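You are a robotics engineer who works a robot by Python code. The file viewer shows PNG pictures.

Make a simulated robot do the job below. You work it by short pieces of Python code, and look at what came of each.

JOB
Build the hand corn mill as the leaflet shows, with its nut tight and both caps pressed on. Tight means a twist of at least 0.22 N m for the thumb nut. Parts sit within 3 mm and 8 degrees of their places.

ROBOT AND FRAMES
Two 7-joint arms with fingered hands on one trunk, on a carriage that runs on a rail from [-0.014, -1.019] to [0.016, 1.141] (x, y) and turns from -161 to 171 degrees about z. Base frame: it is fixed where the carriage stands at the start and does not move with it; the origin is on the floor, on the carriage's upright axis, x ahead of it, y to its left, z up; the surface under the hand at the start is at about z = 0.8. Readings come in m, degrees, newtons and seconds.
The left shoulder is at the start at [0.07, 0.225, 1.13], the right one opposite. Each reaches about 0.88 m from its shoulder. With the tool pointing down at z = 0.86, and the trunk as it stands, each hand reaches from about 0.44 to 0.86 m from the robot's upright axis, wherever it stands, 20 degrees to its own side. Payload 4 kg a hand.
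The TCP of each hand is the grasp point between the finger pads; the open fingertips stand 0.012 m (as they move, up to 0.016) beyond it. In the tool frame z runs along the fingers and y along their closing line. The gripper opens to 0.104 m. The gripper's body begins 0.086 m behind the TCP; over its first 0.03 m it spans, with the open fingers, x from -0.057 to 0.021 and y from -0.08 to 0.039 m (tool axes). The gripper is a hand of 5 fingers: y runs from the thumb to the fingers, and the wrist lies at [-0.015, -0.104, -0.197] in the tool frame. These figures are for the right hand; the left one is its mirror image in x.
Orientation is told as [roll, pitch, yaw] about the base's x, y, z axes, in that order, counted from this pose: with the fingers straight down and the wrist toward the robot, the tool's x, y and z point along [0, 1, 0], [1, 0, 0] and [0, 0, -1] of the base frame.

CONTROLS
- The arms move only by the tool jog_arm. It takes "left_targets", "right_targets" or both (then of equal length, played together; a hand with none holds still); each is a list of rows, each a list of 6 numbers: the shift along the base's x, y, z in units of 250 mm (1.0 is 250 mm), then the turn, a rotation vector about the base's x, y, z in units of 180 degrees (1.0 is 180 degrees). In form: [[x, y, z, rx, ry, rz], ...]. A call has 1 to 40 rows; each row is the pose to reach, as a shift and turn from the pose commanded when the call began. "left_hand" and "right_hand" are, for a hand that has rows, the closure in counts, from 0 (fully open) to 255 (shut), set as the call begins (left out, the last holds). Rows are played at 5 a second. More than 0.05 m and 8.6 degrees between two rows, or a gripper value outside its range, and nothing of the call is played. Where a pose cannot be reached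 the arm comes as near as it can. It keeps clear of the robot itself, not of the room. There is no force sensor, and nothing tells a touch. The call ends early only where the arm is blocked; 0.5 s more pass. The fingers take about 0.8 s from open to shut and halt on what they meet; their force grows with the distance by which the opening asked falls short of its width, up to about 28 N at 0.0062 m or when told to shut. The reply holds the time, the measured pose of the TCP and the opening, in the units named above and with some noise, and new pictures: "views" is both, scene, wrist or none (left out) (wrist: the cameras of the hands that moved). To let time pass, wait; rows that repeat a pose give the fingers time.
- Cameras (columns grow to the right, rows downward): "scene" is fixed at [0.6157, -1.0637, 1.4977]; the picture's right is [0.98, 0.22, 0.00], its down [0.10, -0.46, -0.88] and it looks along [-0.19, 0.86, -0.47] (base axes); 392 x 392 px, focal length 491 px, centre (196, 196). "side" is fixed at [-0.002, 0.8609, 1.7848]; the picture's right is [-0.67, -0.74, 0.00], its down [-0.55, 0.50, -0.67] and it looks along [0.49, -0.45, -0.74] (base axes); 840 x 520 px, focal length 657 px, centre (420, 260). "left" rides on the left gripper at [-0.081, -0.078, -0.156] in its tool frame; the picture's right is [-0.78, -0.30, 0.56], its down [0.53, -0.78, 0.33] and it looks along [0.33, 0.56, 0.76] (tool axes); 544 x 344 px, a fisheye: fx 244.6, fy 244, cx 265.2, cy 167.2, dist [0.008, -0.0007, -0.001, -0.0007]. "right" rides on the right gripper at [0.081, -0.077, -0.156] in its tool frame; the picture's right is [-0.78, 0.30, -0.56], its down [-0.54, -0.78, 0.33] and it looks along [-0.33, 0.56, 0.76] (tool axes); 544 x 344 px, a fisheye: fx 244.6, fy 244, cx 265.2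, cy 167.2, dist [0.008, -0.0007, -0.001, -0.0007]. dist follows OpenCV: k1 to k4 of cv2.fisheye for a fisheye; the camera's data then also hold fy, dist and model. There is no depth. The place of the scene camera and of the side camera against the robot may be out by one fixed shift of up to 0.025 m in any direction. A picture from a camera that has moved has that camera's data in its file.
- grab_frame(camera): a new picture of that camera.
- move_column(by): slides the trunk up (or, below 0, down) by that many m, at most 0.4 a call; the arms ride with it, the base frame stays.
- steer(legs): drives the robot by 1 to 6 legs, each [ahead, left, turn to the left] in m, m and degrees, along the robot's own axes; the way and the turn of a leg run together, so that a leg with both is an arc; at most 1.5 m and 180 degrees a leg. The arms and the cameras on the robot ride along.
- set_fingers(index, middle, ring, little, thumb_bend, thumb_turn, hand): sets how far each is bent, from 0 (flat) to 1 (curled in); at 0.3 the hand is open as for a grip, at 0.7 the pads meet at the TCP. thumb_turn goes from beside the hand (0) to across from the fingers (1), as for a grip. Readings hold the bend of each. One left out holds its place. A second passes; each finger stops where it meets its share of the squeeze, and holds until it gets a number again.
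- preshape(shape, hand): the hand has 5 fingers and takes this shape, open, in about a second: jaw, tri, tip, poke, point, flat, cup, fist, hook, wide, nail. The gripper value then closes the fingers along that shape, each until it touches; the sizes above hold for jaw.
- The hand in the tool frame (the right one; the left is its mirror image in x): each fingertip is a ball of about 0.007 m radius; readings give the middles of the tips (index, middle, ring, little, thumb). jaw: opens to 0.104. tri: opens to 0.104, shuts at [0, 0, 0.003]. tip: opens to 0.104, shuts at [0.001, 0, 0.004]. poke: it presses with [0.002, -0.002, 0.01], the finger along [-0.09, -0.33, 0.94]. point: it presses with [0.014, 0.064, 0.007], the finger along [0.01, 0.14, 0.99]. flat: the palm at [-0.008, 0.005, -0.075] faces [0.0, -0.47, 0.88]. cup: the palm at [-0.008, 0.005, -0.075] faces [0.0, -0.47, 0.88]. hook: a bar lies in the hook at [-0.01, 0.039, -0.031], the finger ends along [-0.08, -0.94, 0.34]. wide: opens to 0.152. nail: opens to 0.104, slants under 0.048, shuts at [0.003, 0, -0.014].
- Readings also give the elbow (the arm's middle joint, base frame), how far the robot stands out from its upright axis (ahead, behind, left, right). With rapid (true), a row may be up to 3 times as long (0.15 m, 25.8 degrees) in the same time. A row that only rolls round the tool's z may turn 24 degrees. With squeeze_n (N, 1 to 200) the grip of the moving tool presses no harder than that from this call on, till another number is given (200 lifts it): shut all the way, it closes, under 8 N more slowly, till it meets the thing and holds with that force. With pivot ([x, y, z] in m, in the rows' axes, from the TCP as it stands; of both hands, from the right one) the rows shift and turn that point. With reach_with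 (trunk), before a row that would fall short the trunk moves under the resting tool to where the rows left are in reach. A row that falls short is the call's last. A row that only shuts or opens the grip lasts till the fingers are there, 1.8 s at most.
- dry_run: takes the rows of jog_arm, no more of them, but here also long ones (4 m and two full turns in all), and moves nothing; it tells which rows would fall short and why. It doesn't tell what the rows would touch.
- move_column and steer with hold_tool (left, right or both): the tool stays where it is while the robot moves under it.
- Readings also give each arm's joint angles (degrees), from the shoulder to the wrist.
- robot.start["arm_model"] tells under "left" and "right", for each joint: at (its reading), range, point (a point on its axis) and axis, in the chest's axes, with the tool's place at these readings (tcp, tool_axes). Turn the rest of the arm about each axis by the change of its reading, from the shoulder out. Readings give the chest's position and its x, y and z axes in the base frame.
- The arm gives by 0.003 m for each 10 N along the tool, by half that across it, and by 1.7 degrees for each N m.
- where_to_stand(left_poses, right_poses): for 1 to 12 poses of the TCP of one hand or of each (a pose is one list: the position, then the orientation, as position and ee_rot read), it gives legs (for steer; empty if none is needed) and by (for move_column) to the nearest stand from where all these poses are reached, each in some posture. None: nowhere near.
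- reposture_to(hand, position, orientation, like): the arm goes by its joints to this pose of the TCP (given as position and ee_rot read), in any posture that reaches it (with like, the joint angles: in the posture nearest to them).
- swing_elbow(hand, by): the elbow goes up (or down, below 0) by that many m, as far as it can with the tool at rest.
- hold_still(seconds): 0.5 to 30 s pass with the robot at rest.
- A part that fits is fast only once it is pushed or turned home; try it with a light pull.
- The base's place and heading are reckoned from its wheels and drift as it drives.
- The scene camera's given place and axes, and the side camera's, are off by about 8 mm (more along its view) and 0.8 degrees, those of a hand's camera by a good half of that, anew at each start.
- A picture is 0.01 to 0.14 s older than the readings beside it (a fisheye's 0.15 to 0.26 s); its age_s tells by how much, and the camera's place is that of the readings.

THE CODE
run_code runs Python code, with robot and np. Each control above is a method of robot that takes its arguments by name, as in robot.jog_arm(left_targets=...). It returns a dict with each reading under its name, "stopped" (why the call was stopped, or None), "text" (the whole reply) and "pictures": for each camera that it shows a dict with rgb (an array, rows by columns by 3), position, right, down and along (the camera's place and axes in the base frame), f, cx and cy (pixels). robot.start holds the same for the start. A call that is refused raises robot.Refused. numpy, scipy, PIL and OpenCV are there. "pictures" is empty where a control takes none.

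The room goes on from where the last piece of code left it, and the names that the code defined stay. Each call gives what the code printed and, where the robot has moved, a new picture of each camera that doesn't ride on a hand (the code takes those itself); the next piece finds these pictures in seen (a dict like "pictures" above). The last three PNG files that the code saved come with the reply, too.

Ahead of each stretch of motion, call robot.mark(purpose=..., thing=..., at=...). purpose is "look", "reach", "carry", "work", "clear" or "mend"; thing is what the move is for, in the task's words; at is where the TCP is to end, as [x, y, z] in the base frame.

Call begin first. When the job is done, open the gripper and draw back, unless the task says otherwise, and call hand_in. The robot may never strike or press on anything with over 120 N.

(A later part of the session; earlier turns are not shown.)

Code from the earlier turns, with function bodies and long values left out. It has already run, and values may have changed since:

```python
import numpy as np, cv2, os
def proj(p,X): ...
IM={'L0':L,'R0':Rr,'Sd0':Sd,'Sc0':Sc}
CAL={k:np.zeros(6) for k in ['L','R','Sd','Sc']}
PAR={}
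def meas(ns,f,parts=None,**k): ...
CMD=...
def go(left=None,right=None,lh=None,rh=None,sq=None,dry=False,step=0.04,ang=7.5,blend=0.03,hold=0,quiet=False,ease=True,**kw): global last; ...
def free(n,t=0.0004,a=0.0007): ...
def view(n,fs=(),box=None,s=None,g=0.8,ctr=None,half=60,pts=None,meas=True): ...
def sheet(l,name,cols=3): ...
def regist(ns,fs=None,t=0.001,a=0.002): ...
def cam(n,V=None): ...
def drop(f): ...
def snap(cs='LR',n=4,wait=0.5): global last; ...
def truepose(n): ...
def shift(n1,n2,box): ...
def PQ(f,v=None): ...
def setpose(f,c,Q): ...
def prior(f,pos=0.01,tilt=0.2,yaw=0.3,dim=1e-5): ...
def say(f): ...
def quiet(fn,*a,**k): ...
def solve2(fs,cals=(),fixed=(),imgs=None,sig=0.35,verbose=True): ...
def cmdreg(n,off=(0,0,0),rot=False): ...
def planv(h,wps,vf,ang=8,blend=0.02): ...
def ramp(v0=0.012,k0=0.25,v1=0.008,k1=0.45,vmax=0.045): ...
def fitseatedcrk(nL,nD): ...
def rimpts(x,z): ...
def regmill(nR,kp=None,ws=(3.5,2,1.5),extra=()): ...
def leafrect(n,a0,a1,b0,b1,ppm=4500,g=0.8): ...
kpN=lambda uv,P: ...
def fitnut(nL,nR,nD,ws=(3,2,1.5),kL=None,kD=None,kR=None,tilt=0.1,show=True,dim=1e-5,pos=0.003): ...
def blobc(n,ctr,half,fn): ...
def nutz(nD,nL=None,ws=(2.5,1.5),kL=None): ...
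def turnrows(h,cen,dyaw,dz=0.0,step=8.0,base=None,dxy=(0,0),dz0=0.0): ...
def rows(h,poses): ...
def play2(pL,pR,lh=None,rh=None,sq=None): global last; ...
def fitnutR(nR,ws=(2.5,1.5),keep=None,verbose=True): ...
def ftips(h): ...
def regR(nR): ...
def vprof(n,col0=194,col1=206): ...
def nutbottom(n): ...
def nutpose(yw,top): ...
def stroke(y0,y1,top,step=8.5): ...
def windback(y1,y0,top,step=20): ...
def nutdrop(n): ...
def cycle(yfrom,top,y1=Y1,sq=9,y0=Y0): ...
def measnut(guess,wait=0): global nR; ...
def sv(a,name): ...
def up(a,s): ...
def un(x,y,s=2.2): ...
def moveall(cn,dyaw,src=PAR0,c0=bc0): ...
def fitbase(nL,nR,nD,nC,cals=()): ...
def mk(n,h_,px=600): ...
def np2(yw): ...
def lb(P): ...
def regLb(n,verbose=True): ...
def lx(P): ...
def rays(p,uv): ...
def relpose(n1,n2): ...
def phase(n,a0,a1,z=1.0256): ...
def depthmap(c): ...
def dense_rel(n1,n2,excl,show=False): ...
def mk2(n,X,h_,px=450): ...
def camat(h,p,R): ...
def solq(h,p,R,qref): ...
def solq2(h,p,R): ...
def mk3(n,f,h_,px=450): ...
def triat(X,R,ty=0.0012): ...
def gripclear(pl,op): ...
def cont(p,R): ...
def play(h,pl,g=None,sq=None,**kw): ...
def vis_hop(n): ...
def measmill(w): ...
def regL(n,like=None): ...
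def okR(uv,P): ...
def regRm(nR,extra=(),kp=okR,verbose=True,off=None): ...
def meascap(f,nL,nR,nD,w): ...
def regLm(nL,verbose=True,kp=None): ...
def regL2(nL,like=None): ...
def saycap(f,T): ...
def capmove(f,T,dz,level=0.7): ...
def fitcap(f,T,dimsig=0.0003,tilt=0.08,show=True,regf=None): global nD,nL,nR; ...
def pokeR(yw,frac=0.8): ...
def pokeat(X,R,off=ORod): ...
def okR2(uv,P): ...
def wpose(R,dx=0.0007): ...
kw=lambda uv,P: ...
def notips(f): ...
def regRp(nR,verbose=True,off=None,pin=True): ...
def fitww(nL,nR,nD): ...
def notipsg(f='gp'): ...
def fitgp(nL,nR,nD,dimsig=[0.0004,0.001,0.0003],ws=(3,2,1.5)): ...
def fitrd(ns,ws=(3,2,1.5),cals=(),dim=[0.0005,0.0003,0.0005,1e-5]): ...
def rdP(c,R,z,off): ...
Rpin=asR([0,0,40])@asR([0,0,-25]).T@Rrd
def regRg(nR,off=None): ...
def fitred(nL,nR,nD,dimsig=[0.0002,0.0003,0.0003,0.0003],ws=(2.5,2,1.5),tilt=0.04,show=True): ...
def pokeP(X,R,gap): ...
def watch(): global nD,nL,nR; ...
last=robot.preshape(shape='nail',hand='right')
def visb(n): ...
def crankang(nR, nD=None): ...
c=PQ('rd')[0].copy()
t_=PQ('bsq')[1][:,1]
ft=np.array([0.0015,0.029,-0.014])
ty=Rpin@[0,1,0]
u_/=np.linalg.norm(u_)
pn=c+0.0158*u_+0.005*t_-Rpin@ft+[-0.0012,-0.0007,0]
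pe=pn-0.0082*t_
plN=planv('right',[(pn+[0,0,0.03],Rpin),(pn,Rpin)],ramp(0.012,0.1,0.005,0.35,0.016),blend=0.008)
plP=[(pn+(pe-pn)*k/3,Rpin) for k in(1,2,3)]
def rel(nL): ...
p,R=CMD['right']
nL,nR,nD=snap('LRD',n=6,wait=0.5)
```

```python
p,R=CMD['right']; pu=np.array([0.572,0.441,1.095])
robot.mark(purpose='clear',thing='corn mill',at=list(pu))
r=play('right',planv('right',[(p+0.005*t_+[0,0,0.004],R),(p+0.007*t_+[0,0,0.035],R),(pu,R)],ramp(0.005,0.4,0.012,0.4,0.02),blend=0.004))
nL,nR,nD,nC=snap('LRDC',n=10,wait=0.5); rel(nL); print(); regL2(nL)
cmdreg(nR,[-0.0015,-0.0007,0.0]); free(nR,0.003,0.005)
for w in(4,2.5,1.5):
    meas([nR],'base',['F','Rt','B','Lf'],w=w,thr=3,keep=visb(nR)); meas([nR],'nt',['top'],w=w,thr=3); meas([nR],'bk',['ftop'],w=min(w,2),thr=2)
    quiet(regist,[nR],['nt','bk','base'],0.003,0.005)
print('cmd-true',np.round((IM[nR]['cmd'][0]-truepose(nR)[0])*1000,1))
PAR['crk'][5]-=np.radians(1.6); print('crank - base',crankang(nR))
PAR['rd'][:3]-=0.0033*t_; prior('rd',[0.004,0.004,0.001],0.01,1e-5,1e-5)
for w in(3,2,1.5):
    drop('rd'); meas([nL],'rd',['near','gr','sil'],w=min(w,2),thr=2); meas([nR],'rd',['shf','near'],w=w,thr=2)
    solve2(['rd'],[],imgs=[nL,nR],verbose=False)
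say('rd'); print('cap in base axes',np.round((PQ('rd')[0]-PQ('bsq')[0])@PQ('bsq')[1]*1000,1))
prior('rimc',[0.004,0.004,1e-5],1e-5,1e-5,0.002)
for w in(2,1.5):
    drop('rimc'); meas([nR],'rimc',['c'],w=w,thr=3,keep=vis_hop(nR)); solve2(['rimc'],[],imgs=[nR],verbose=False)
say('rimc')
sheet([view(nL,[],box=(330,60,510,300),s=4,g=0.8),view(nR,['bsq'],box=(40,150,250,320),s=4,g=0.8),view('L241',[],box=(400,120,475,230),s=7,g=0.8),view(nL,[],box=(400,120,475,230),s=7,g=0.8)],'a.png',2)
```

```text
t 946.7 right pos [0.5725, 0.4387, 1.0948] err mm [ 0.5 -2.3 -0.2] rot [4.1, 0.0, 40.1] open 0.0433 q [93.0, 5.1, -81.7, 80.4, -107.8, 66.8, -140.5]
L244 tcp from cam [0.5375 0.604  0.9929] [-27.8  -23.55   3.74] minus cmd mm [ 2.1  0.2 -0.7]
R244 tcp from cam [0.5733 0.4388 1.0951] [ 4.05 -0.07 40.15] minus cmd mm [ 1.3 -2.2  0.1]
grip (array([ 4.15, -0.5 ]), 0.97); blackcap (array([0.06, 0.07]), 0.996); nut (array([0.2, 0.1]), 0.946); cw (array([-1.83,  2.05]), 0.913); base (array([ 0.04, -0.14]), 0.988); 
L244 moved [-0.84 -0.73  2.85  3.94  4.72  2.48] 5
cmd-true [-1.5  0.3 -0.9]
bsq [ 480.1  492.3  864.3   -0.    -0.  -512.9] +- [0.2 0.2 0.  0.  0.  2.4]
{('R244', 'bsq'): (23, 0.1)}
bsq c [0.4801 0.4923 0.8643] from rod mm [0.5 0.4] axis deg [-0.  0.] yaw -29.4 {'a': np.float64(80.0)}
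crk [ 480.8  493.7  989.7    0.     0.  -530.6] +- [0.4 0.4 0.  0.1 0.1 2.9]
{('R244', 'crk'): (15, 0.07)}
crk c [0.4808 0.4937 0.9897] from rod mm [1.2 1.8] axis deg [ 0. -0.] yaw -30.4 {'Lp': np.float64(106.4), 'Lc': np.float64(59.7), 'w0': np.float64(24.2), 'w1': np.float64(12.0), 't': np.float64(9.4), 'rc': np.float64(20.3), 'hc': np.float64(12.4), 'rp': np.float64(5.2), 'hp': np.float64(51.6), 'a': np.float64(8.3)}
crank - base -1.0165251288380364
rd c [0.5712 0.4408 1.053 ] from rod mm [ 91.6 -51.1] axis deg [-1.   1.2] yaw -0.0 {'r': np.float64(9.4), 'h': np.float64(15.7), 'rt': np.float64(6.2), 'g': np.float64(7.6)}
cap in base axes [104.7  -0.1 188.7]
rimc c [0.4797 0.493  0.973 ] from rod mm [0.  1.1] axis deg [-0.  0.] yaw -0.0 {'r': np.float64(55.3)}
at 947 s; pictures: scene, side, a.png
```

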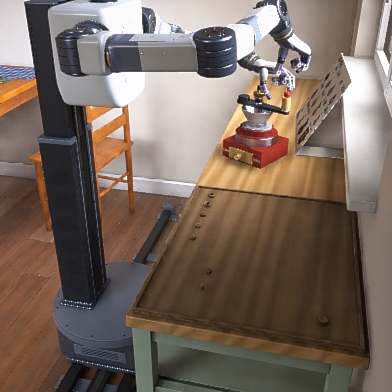

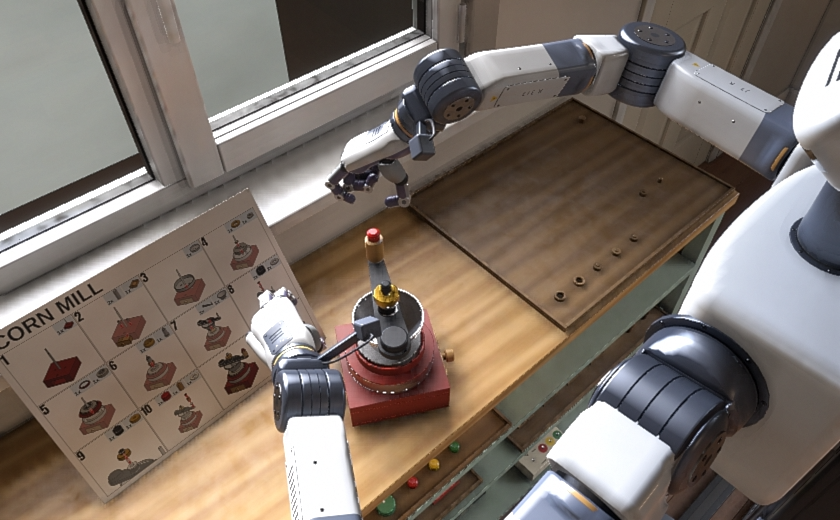

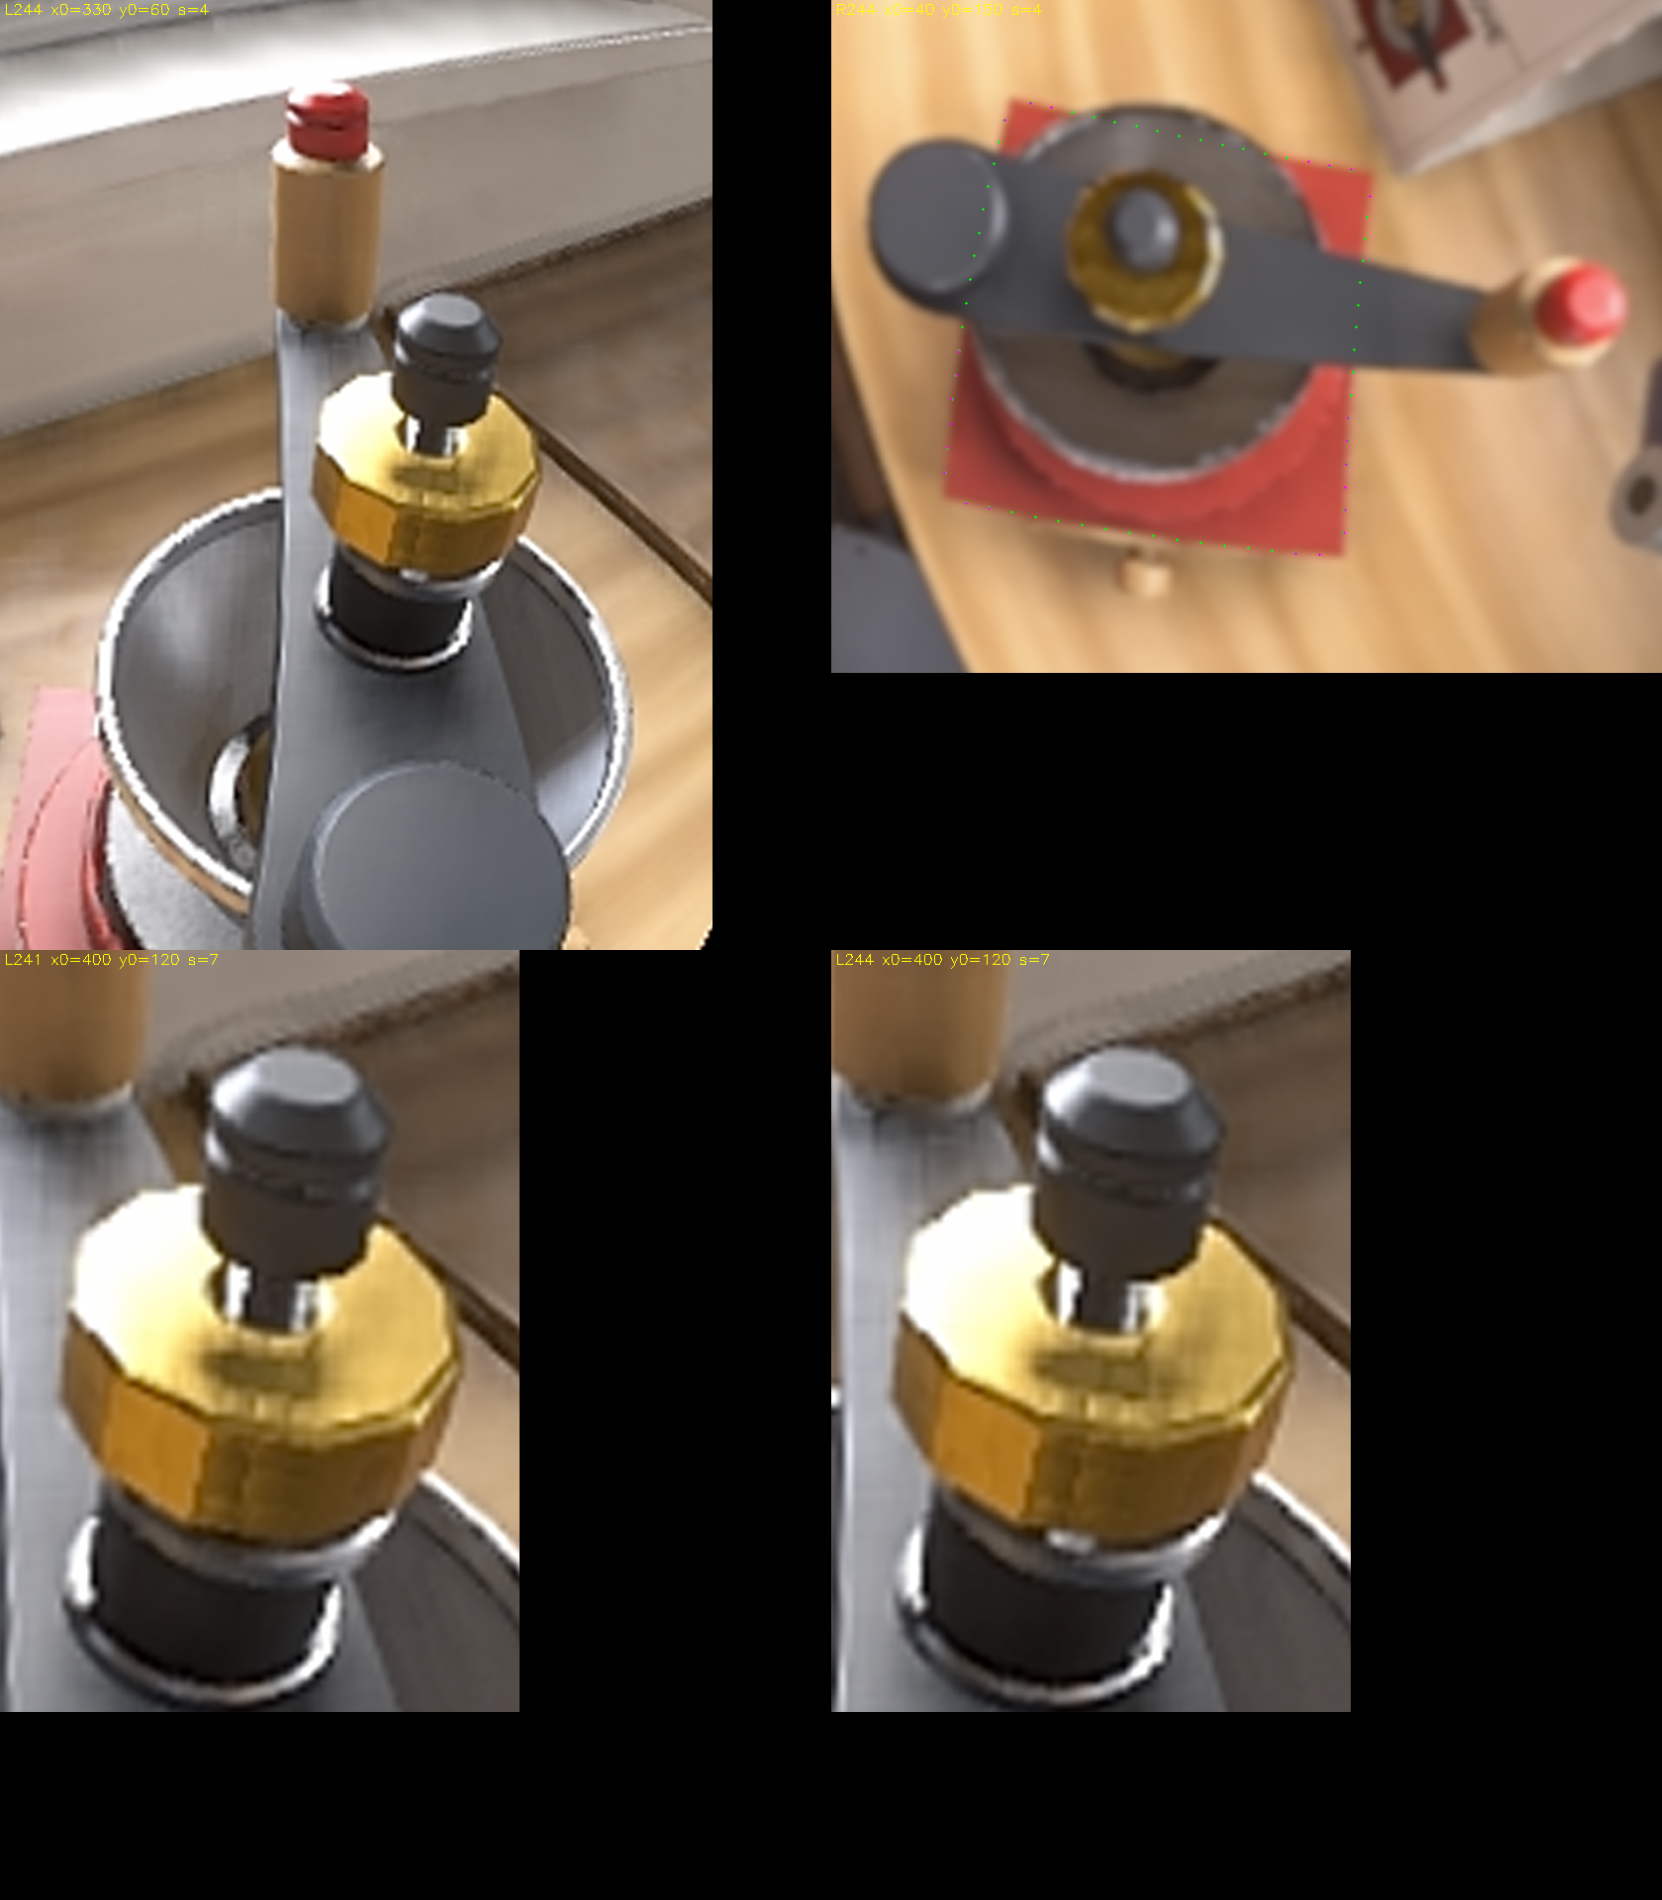

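```python
CAL[nL]=CAL['L226'].copy(); CAL[nL][:3]+=truepose('L226')[0]-truepose(nL)[0]
free(nL,0.002,0.004)
for w in(3,2,1.5):
    meas([nL],'bk',['ftop','near'],w=w,thr=3); meas([nL],'base',['B','Rt'],w=w,thr=3,keep=lambda uv,P: lb(P)[1]>0.06); meas([nL],'nt',['near'],w=w,thr=3)
    quiet(regist,[nL],['bk','base','nt'],0.002,0.004)
drop('ring'); drop('col')
setpose('col',np.array([0.4797,0.4924,0.9417]),np.eye(3)); setpose('ring',np.array([0.4799,0.4922,0.9097]),np.eye(3))
sheet([view(nL,['col'],ctr=np.array([0.4797,0.4924,0.935]),half=45,s=9,g=0.6),view(nR,['col'],ctr=np.array([0.4797,0.4924,0.935]),half=40,s=10,g=0.5),view(nD,['ring'],ctr=np.array([0.4797,0.4924,0.9]),half=55,s=7,g=0.8),view(nC,['ring'],ctr=np.array([0.4797,0.4924,0.9]),half=32,s=12,g=0.8)],'a.png',2)
sheet([view(nR,['ring'],box=(50,170,190,310),s=6,g=0.8),view(nL,['ring'],box=(310,200,490,344),s=5,g=0.8)],'b.png',2)
```

```text
at 947 s; pictures: a.png, b.png
```

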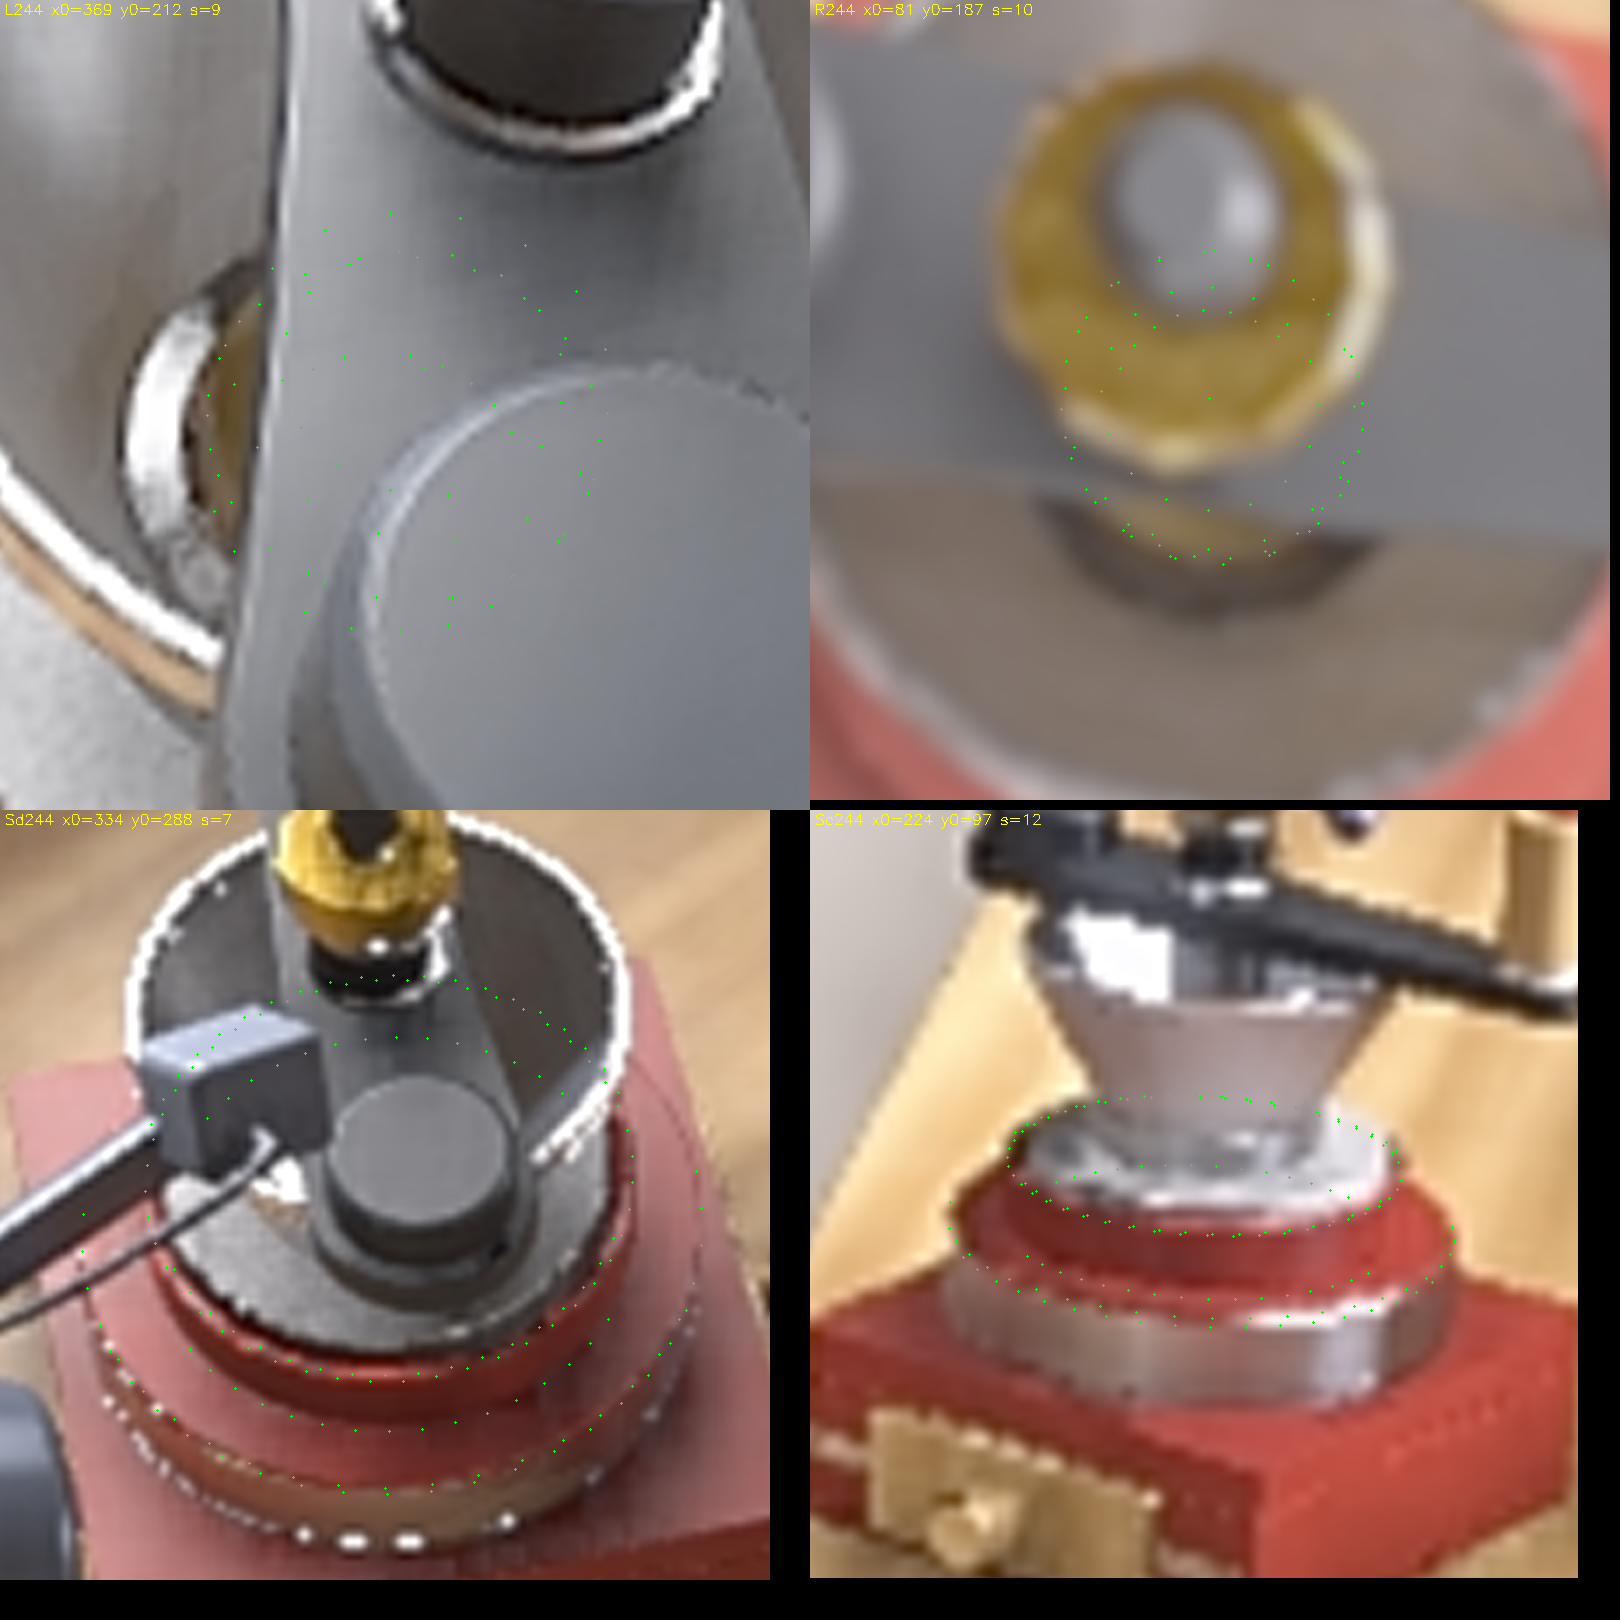

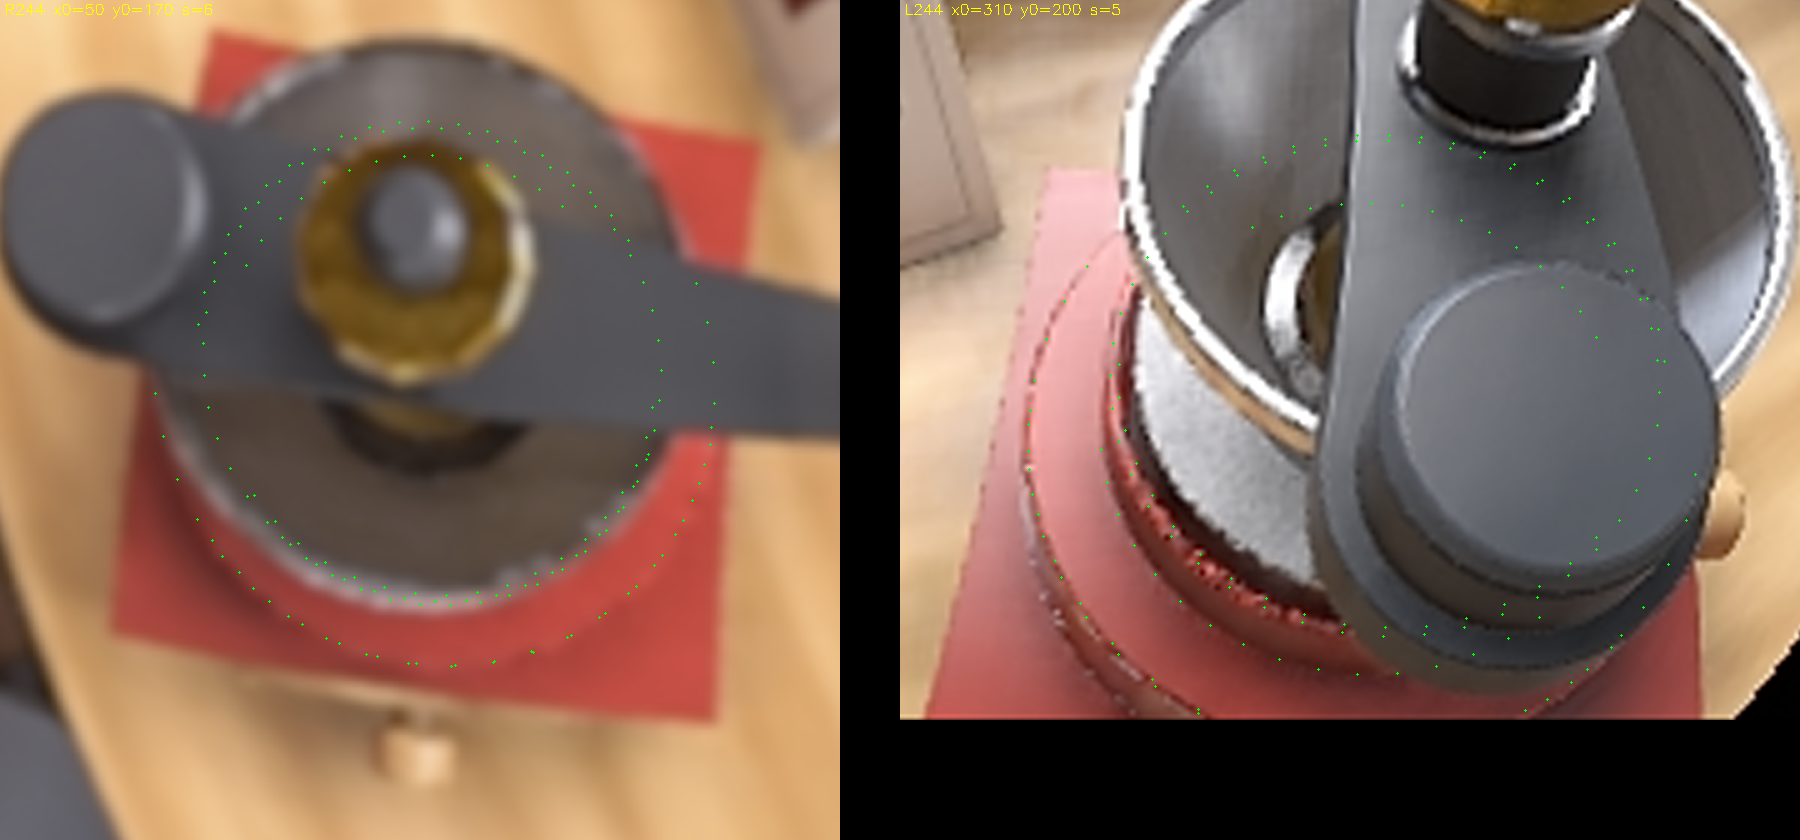

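```python
WL=[(CMD['left'][0]+[-0.02,0.03,0.05],CMD['left'][1]),([0.45,0.70,1.10],CMD['left'][1])]
WR=[([0.565,0.38,1.115],[4,0,35]),([0.52,0.22,1.12],[4,0,20])]
go(left=WL,right=WR,dry=True,step=0.035)
```

```text
left 9 rows {}
right 9 rows {}
every row is in reach
left fingertips at the last pose, as now bent (base frame): [[0.483, 0.692, 1.114], [0.486, 0.708, 1.107], [0.427, 0.746, 1.131], [0.424, 0.758, 1.13], [0.419, 0.696, 1.083]]
right fingertips at the last pose, as now bent (base frame): [[0.547, 0.23, 1.134], [0.522, 0.207, 1.166], [0.525, 0.19, 1.174], [0.528, 0.179, 1.179], [0.494, 0.21, 1.135]]
at 947 s; pictures: scene, side
```

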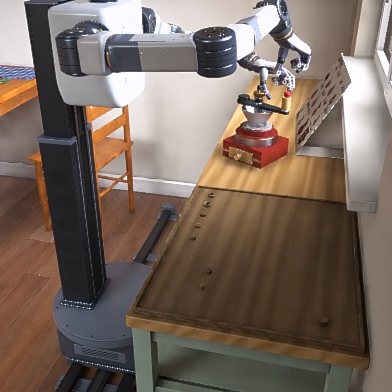

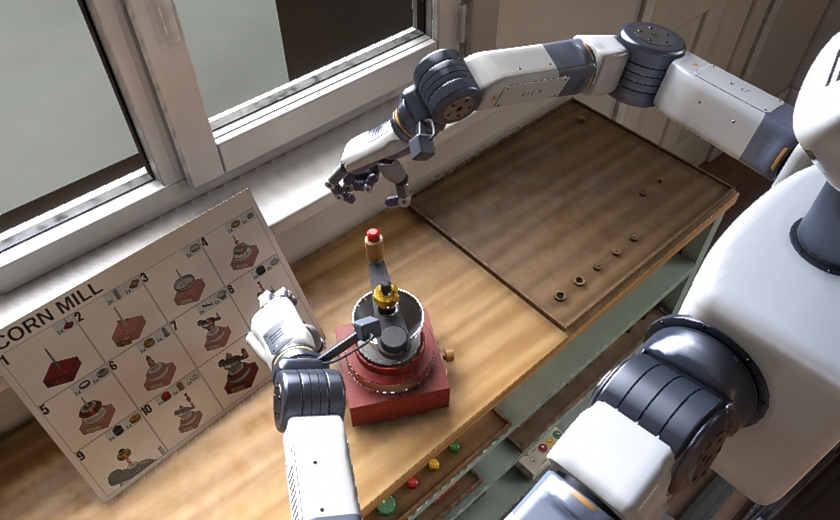

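```python
robot.mark(purpose='clear',thing='corn mill',at=[0.52,0.22,1.12])
go(left=WL,right=WR,lh=0,rh=0,step=0.035)
nD0,nC0=nD,nC
nL,nR,nD,nC=snap('LRDC',n=10,wait=0.5)
for nm,bx in(('base near',(345,395,450,425)),('knob',(438,344,460,366)),('nut',(372,280,402,312)),('grip',(362,226,386,262))): print('D',nm,shift(nD0,nD,bx))
print('leaflet vs start',shift('Sd0',nD,(20,310,200,470)),'tray',shift('Sd0',nD,(540,270,600,325)))
sheet([view(nD,[],box=(310,210,480,440),s=4,g=0.8),view(nC,[],box=(205,75,315,180),s=8,g=0.8),view('Sd0',[],s=1),view(nD,[],s=1)],'a.png',2)
```

```text
t 949.6 left pos [0.4517, 0.7, 1.0986] err mm [ 1.7  0.  -1.4] rot [-27.9, -23.6, 3.7] open 0.0992 q [-38.7, 60.3, 55.8, 122.2, -87.3, 48.2, -168.6]
t 949.6 right pos [0.5206, 0.2201, 1.1194] err mm [ 0.6  0.1 -0.6] rot [4.1, -0.2, 20.4] open 0.1018 q [95.6, 40.2, -79.0, 116.3, -108.7, 77.7, -121.1]
L245 tcp from cam [0.4514 0.698  1.0984] [-27.81 -23.56   3.64] minus cmd mm [ 1.4 -2.  -1.6]
R245 tcp from cam [0.5208 0.2184 1.1204] [ 4.   -0.09 20.45] minus cmd mm [ 0.8 -1.6  0.4]
D base near (array([-0.12, -0.12]), 0.989)
D knob (array([ 0.01, -0.01]), 0.977)
D nut (array([0.22, 0.12]), 0.716)
D grip (array([0.03, 0.  ]), 0.994)
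leaflet vs start (array([-0.08, -0.  ]), 0.953) tray (array([-0.38, -0.42]), 0.124)
at 950 s; pictures: scene, side, a.png
```

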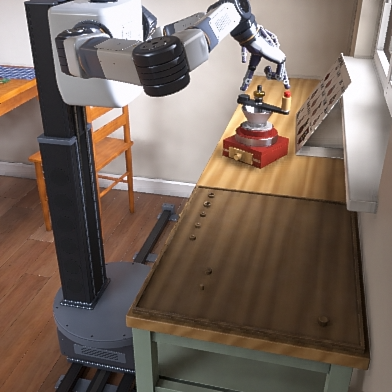

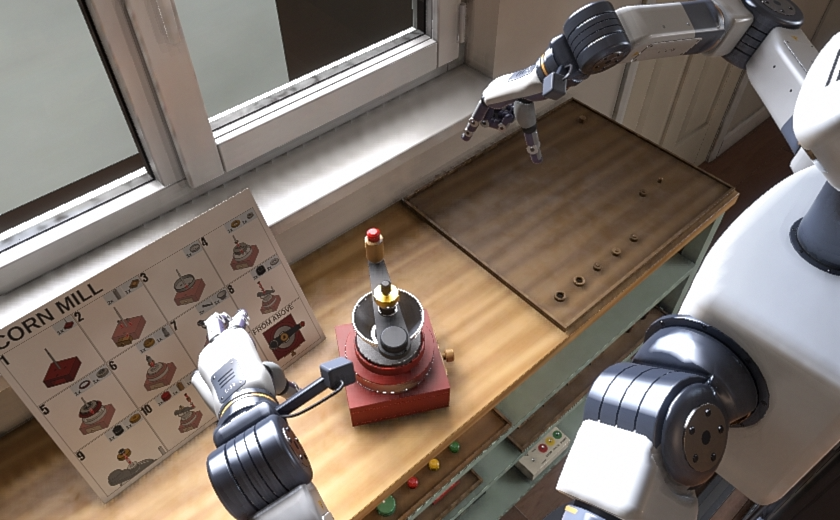

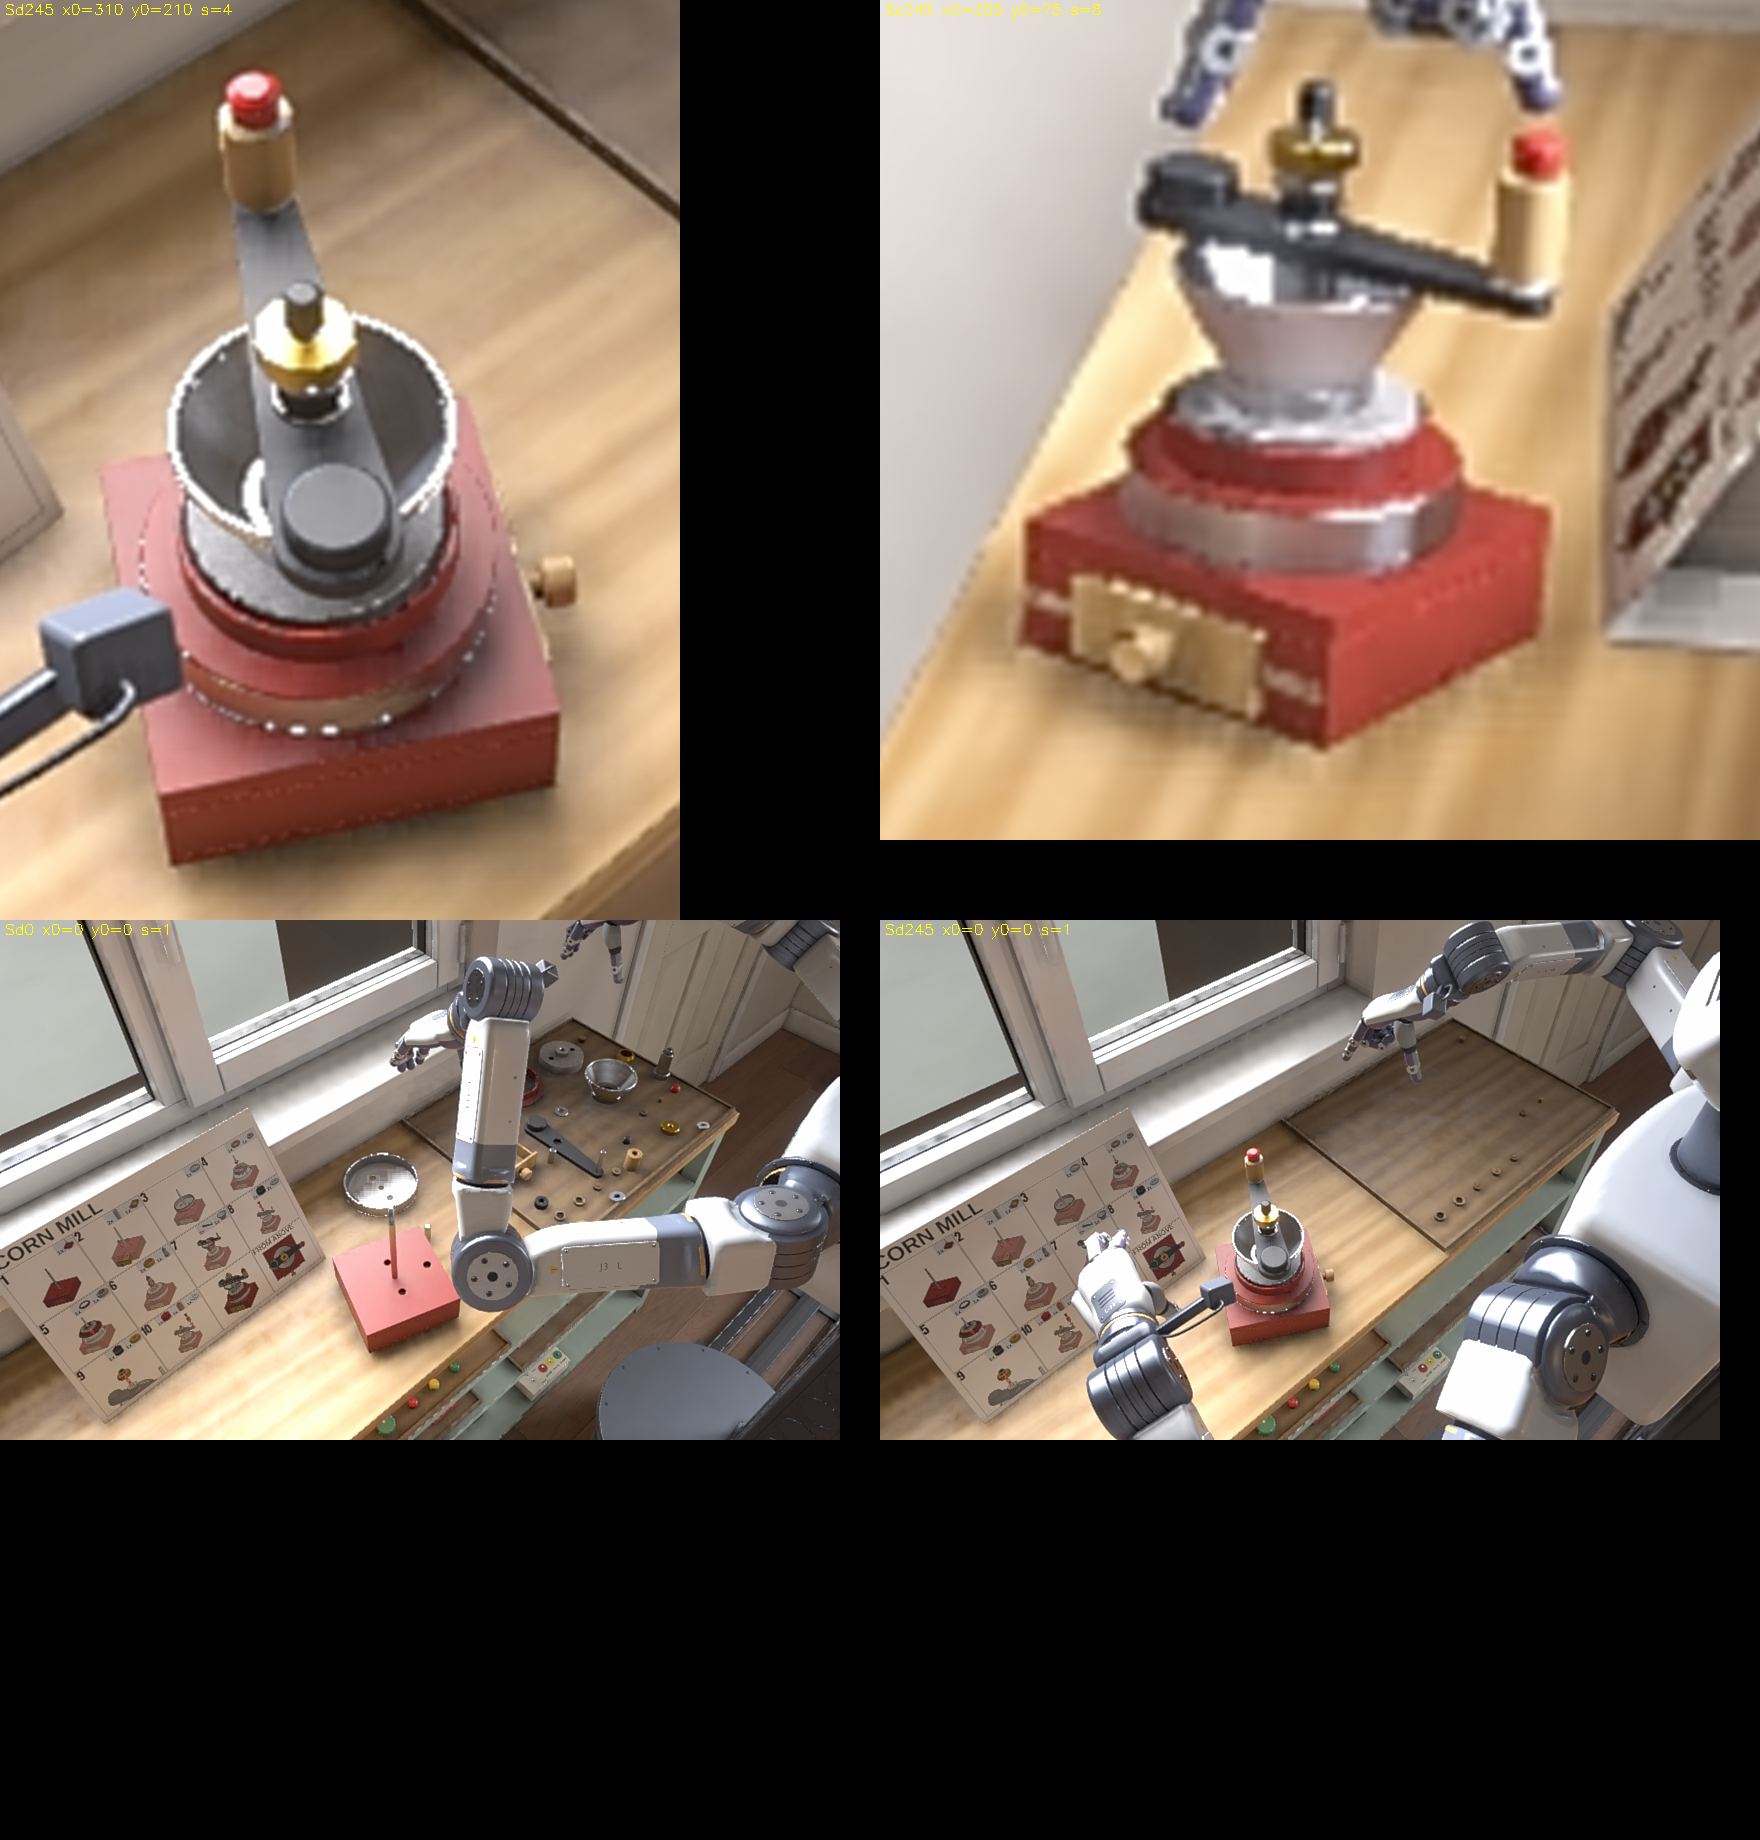

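Request:
hand_in()

```text
Handed in.
```

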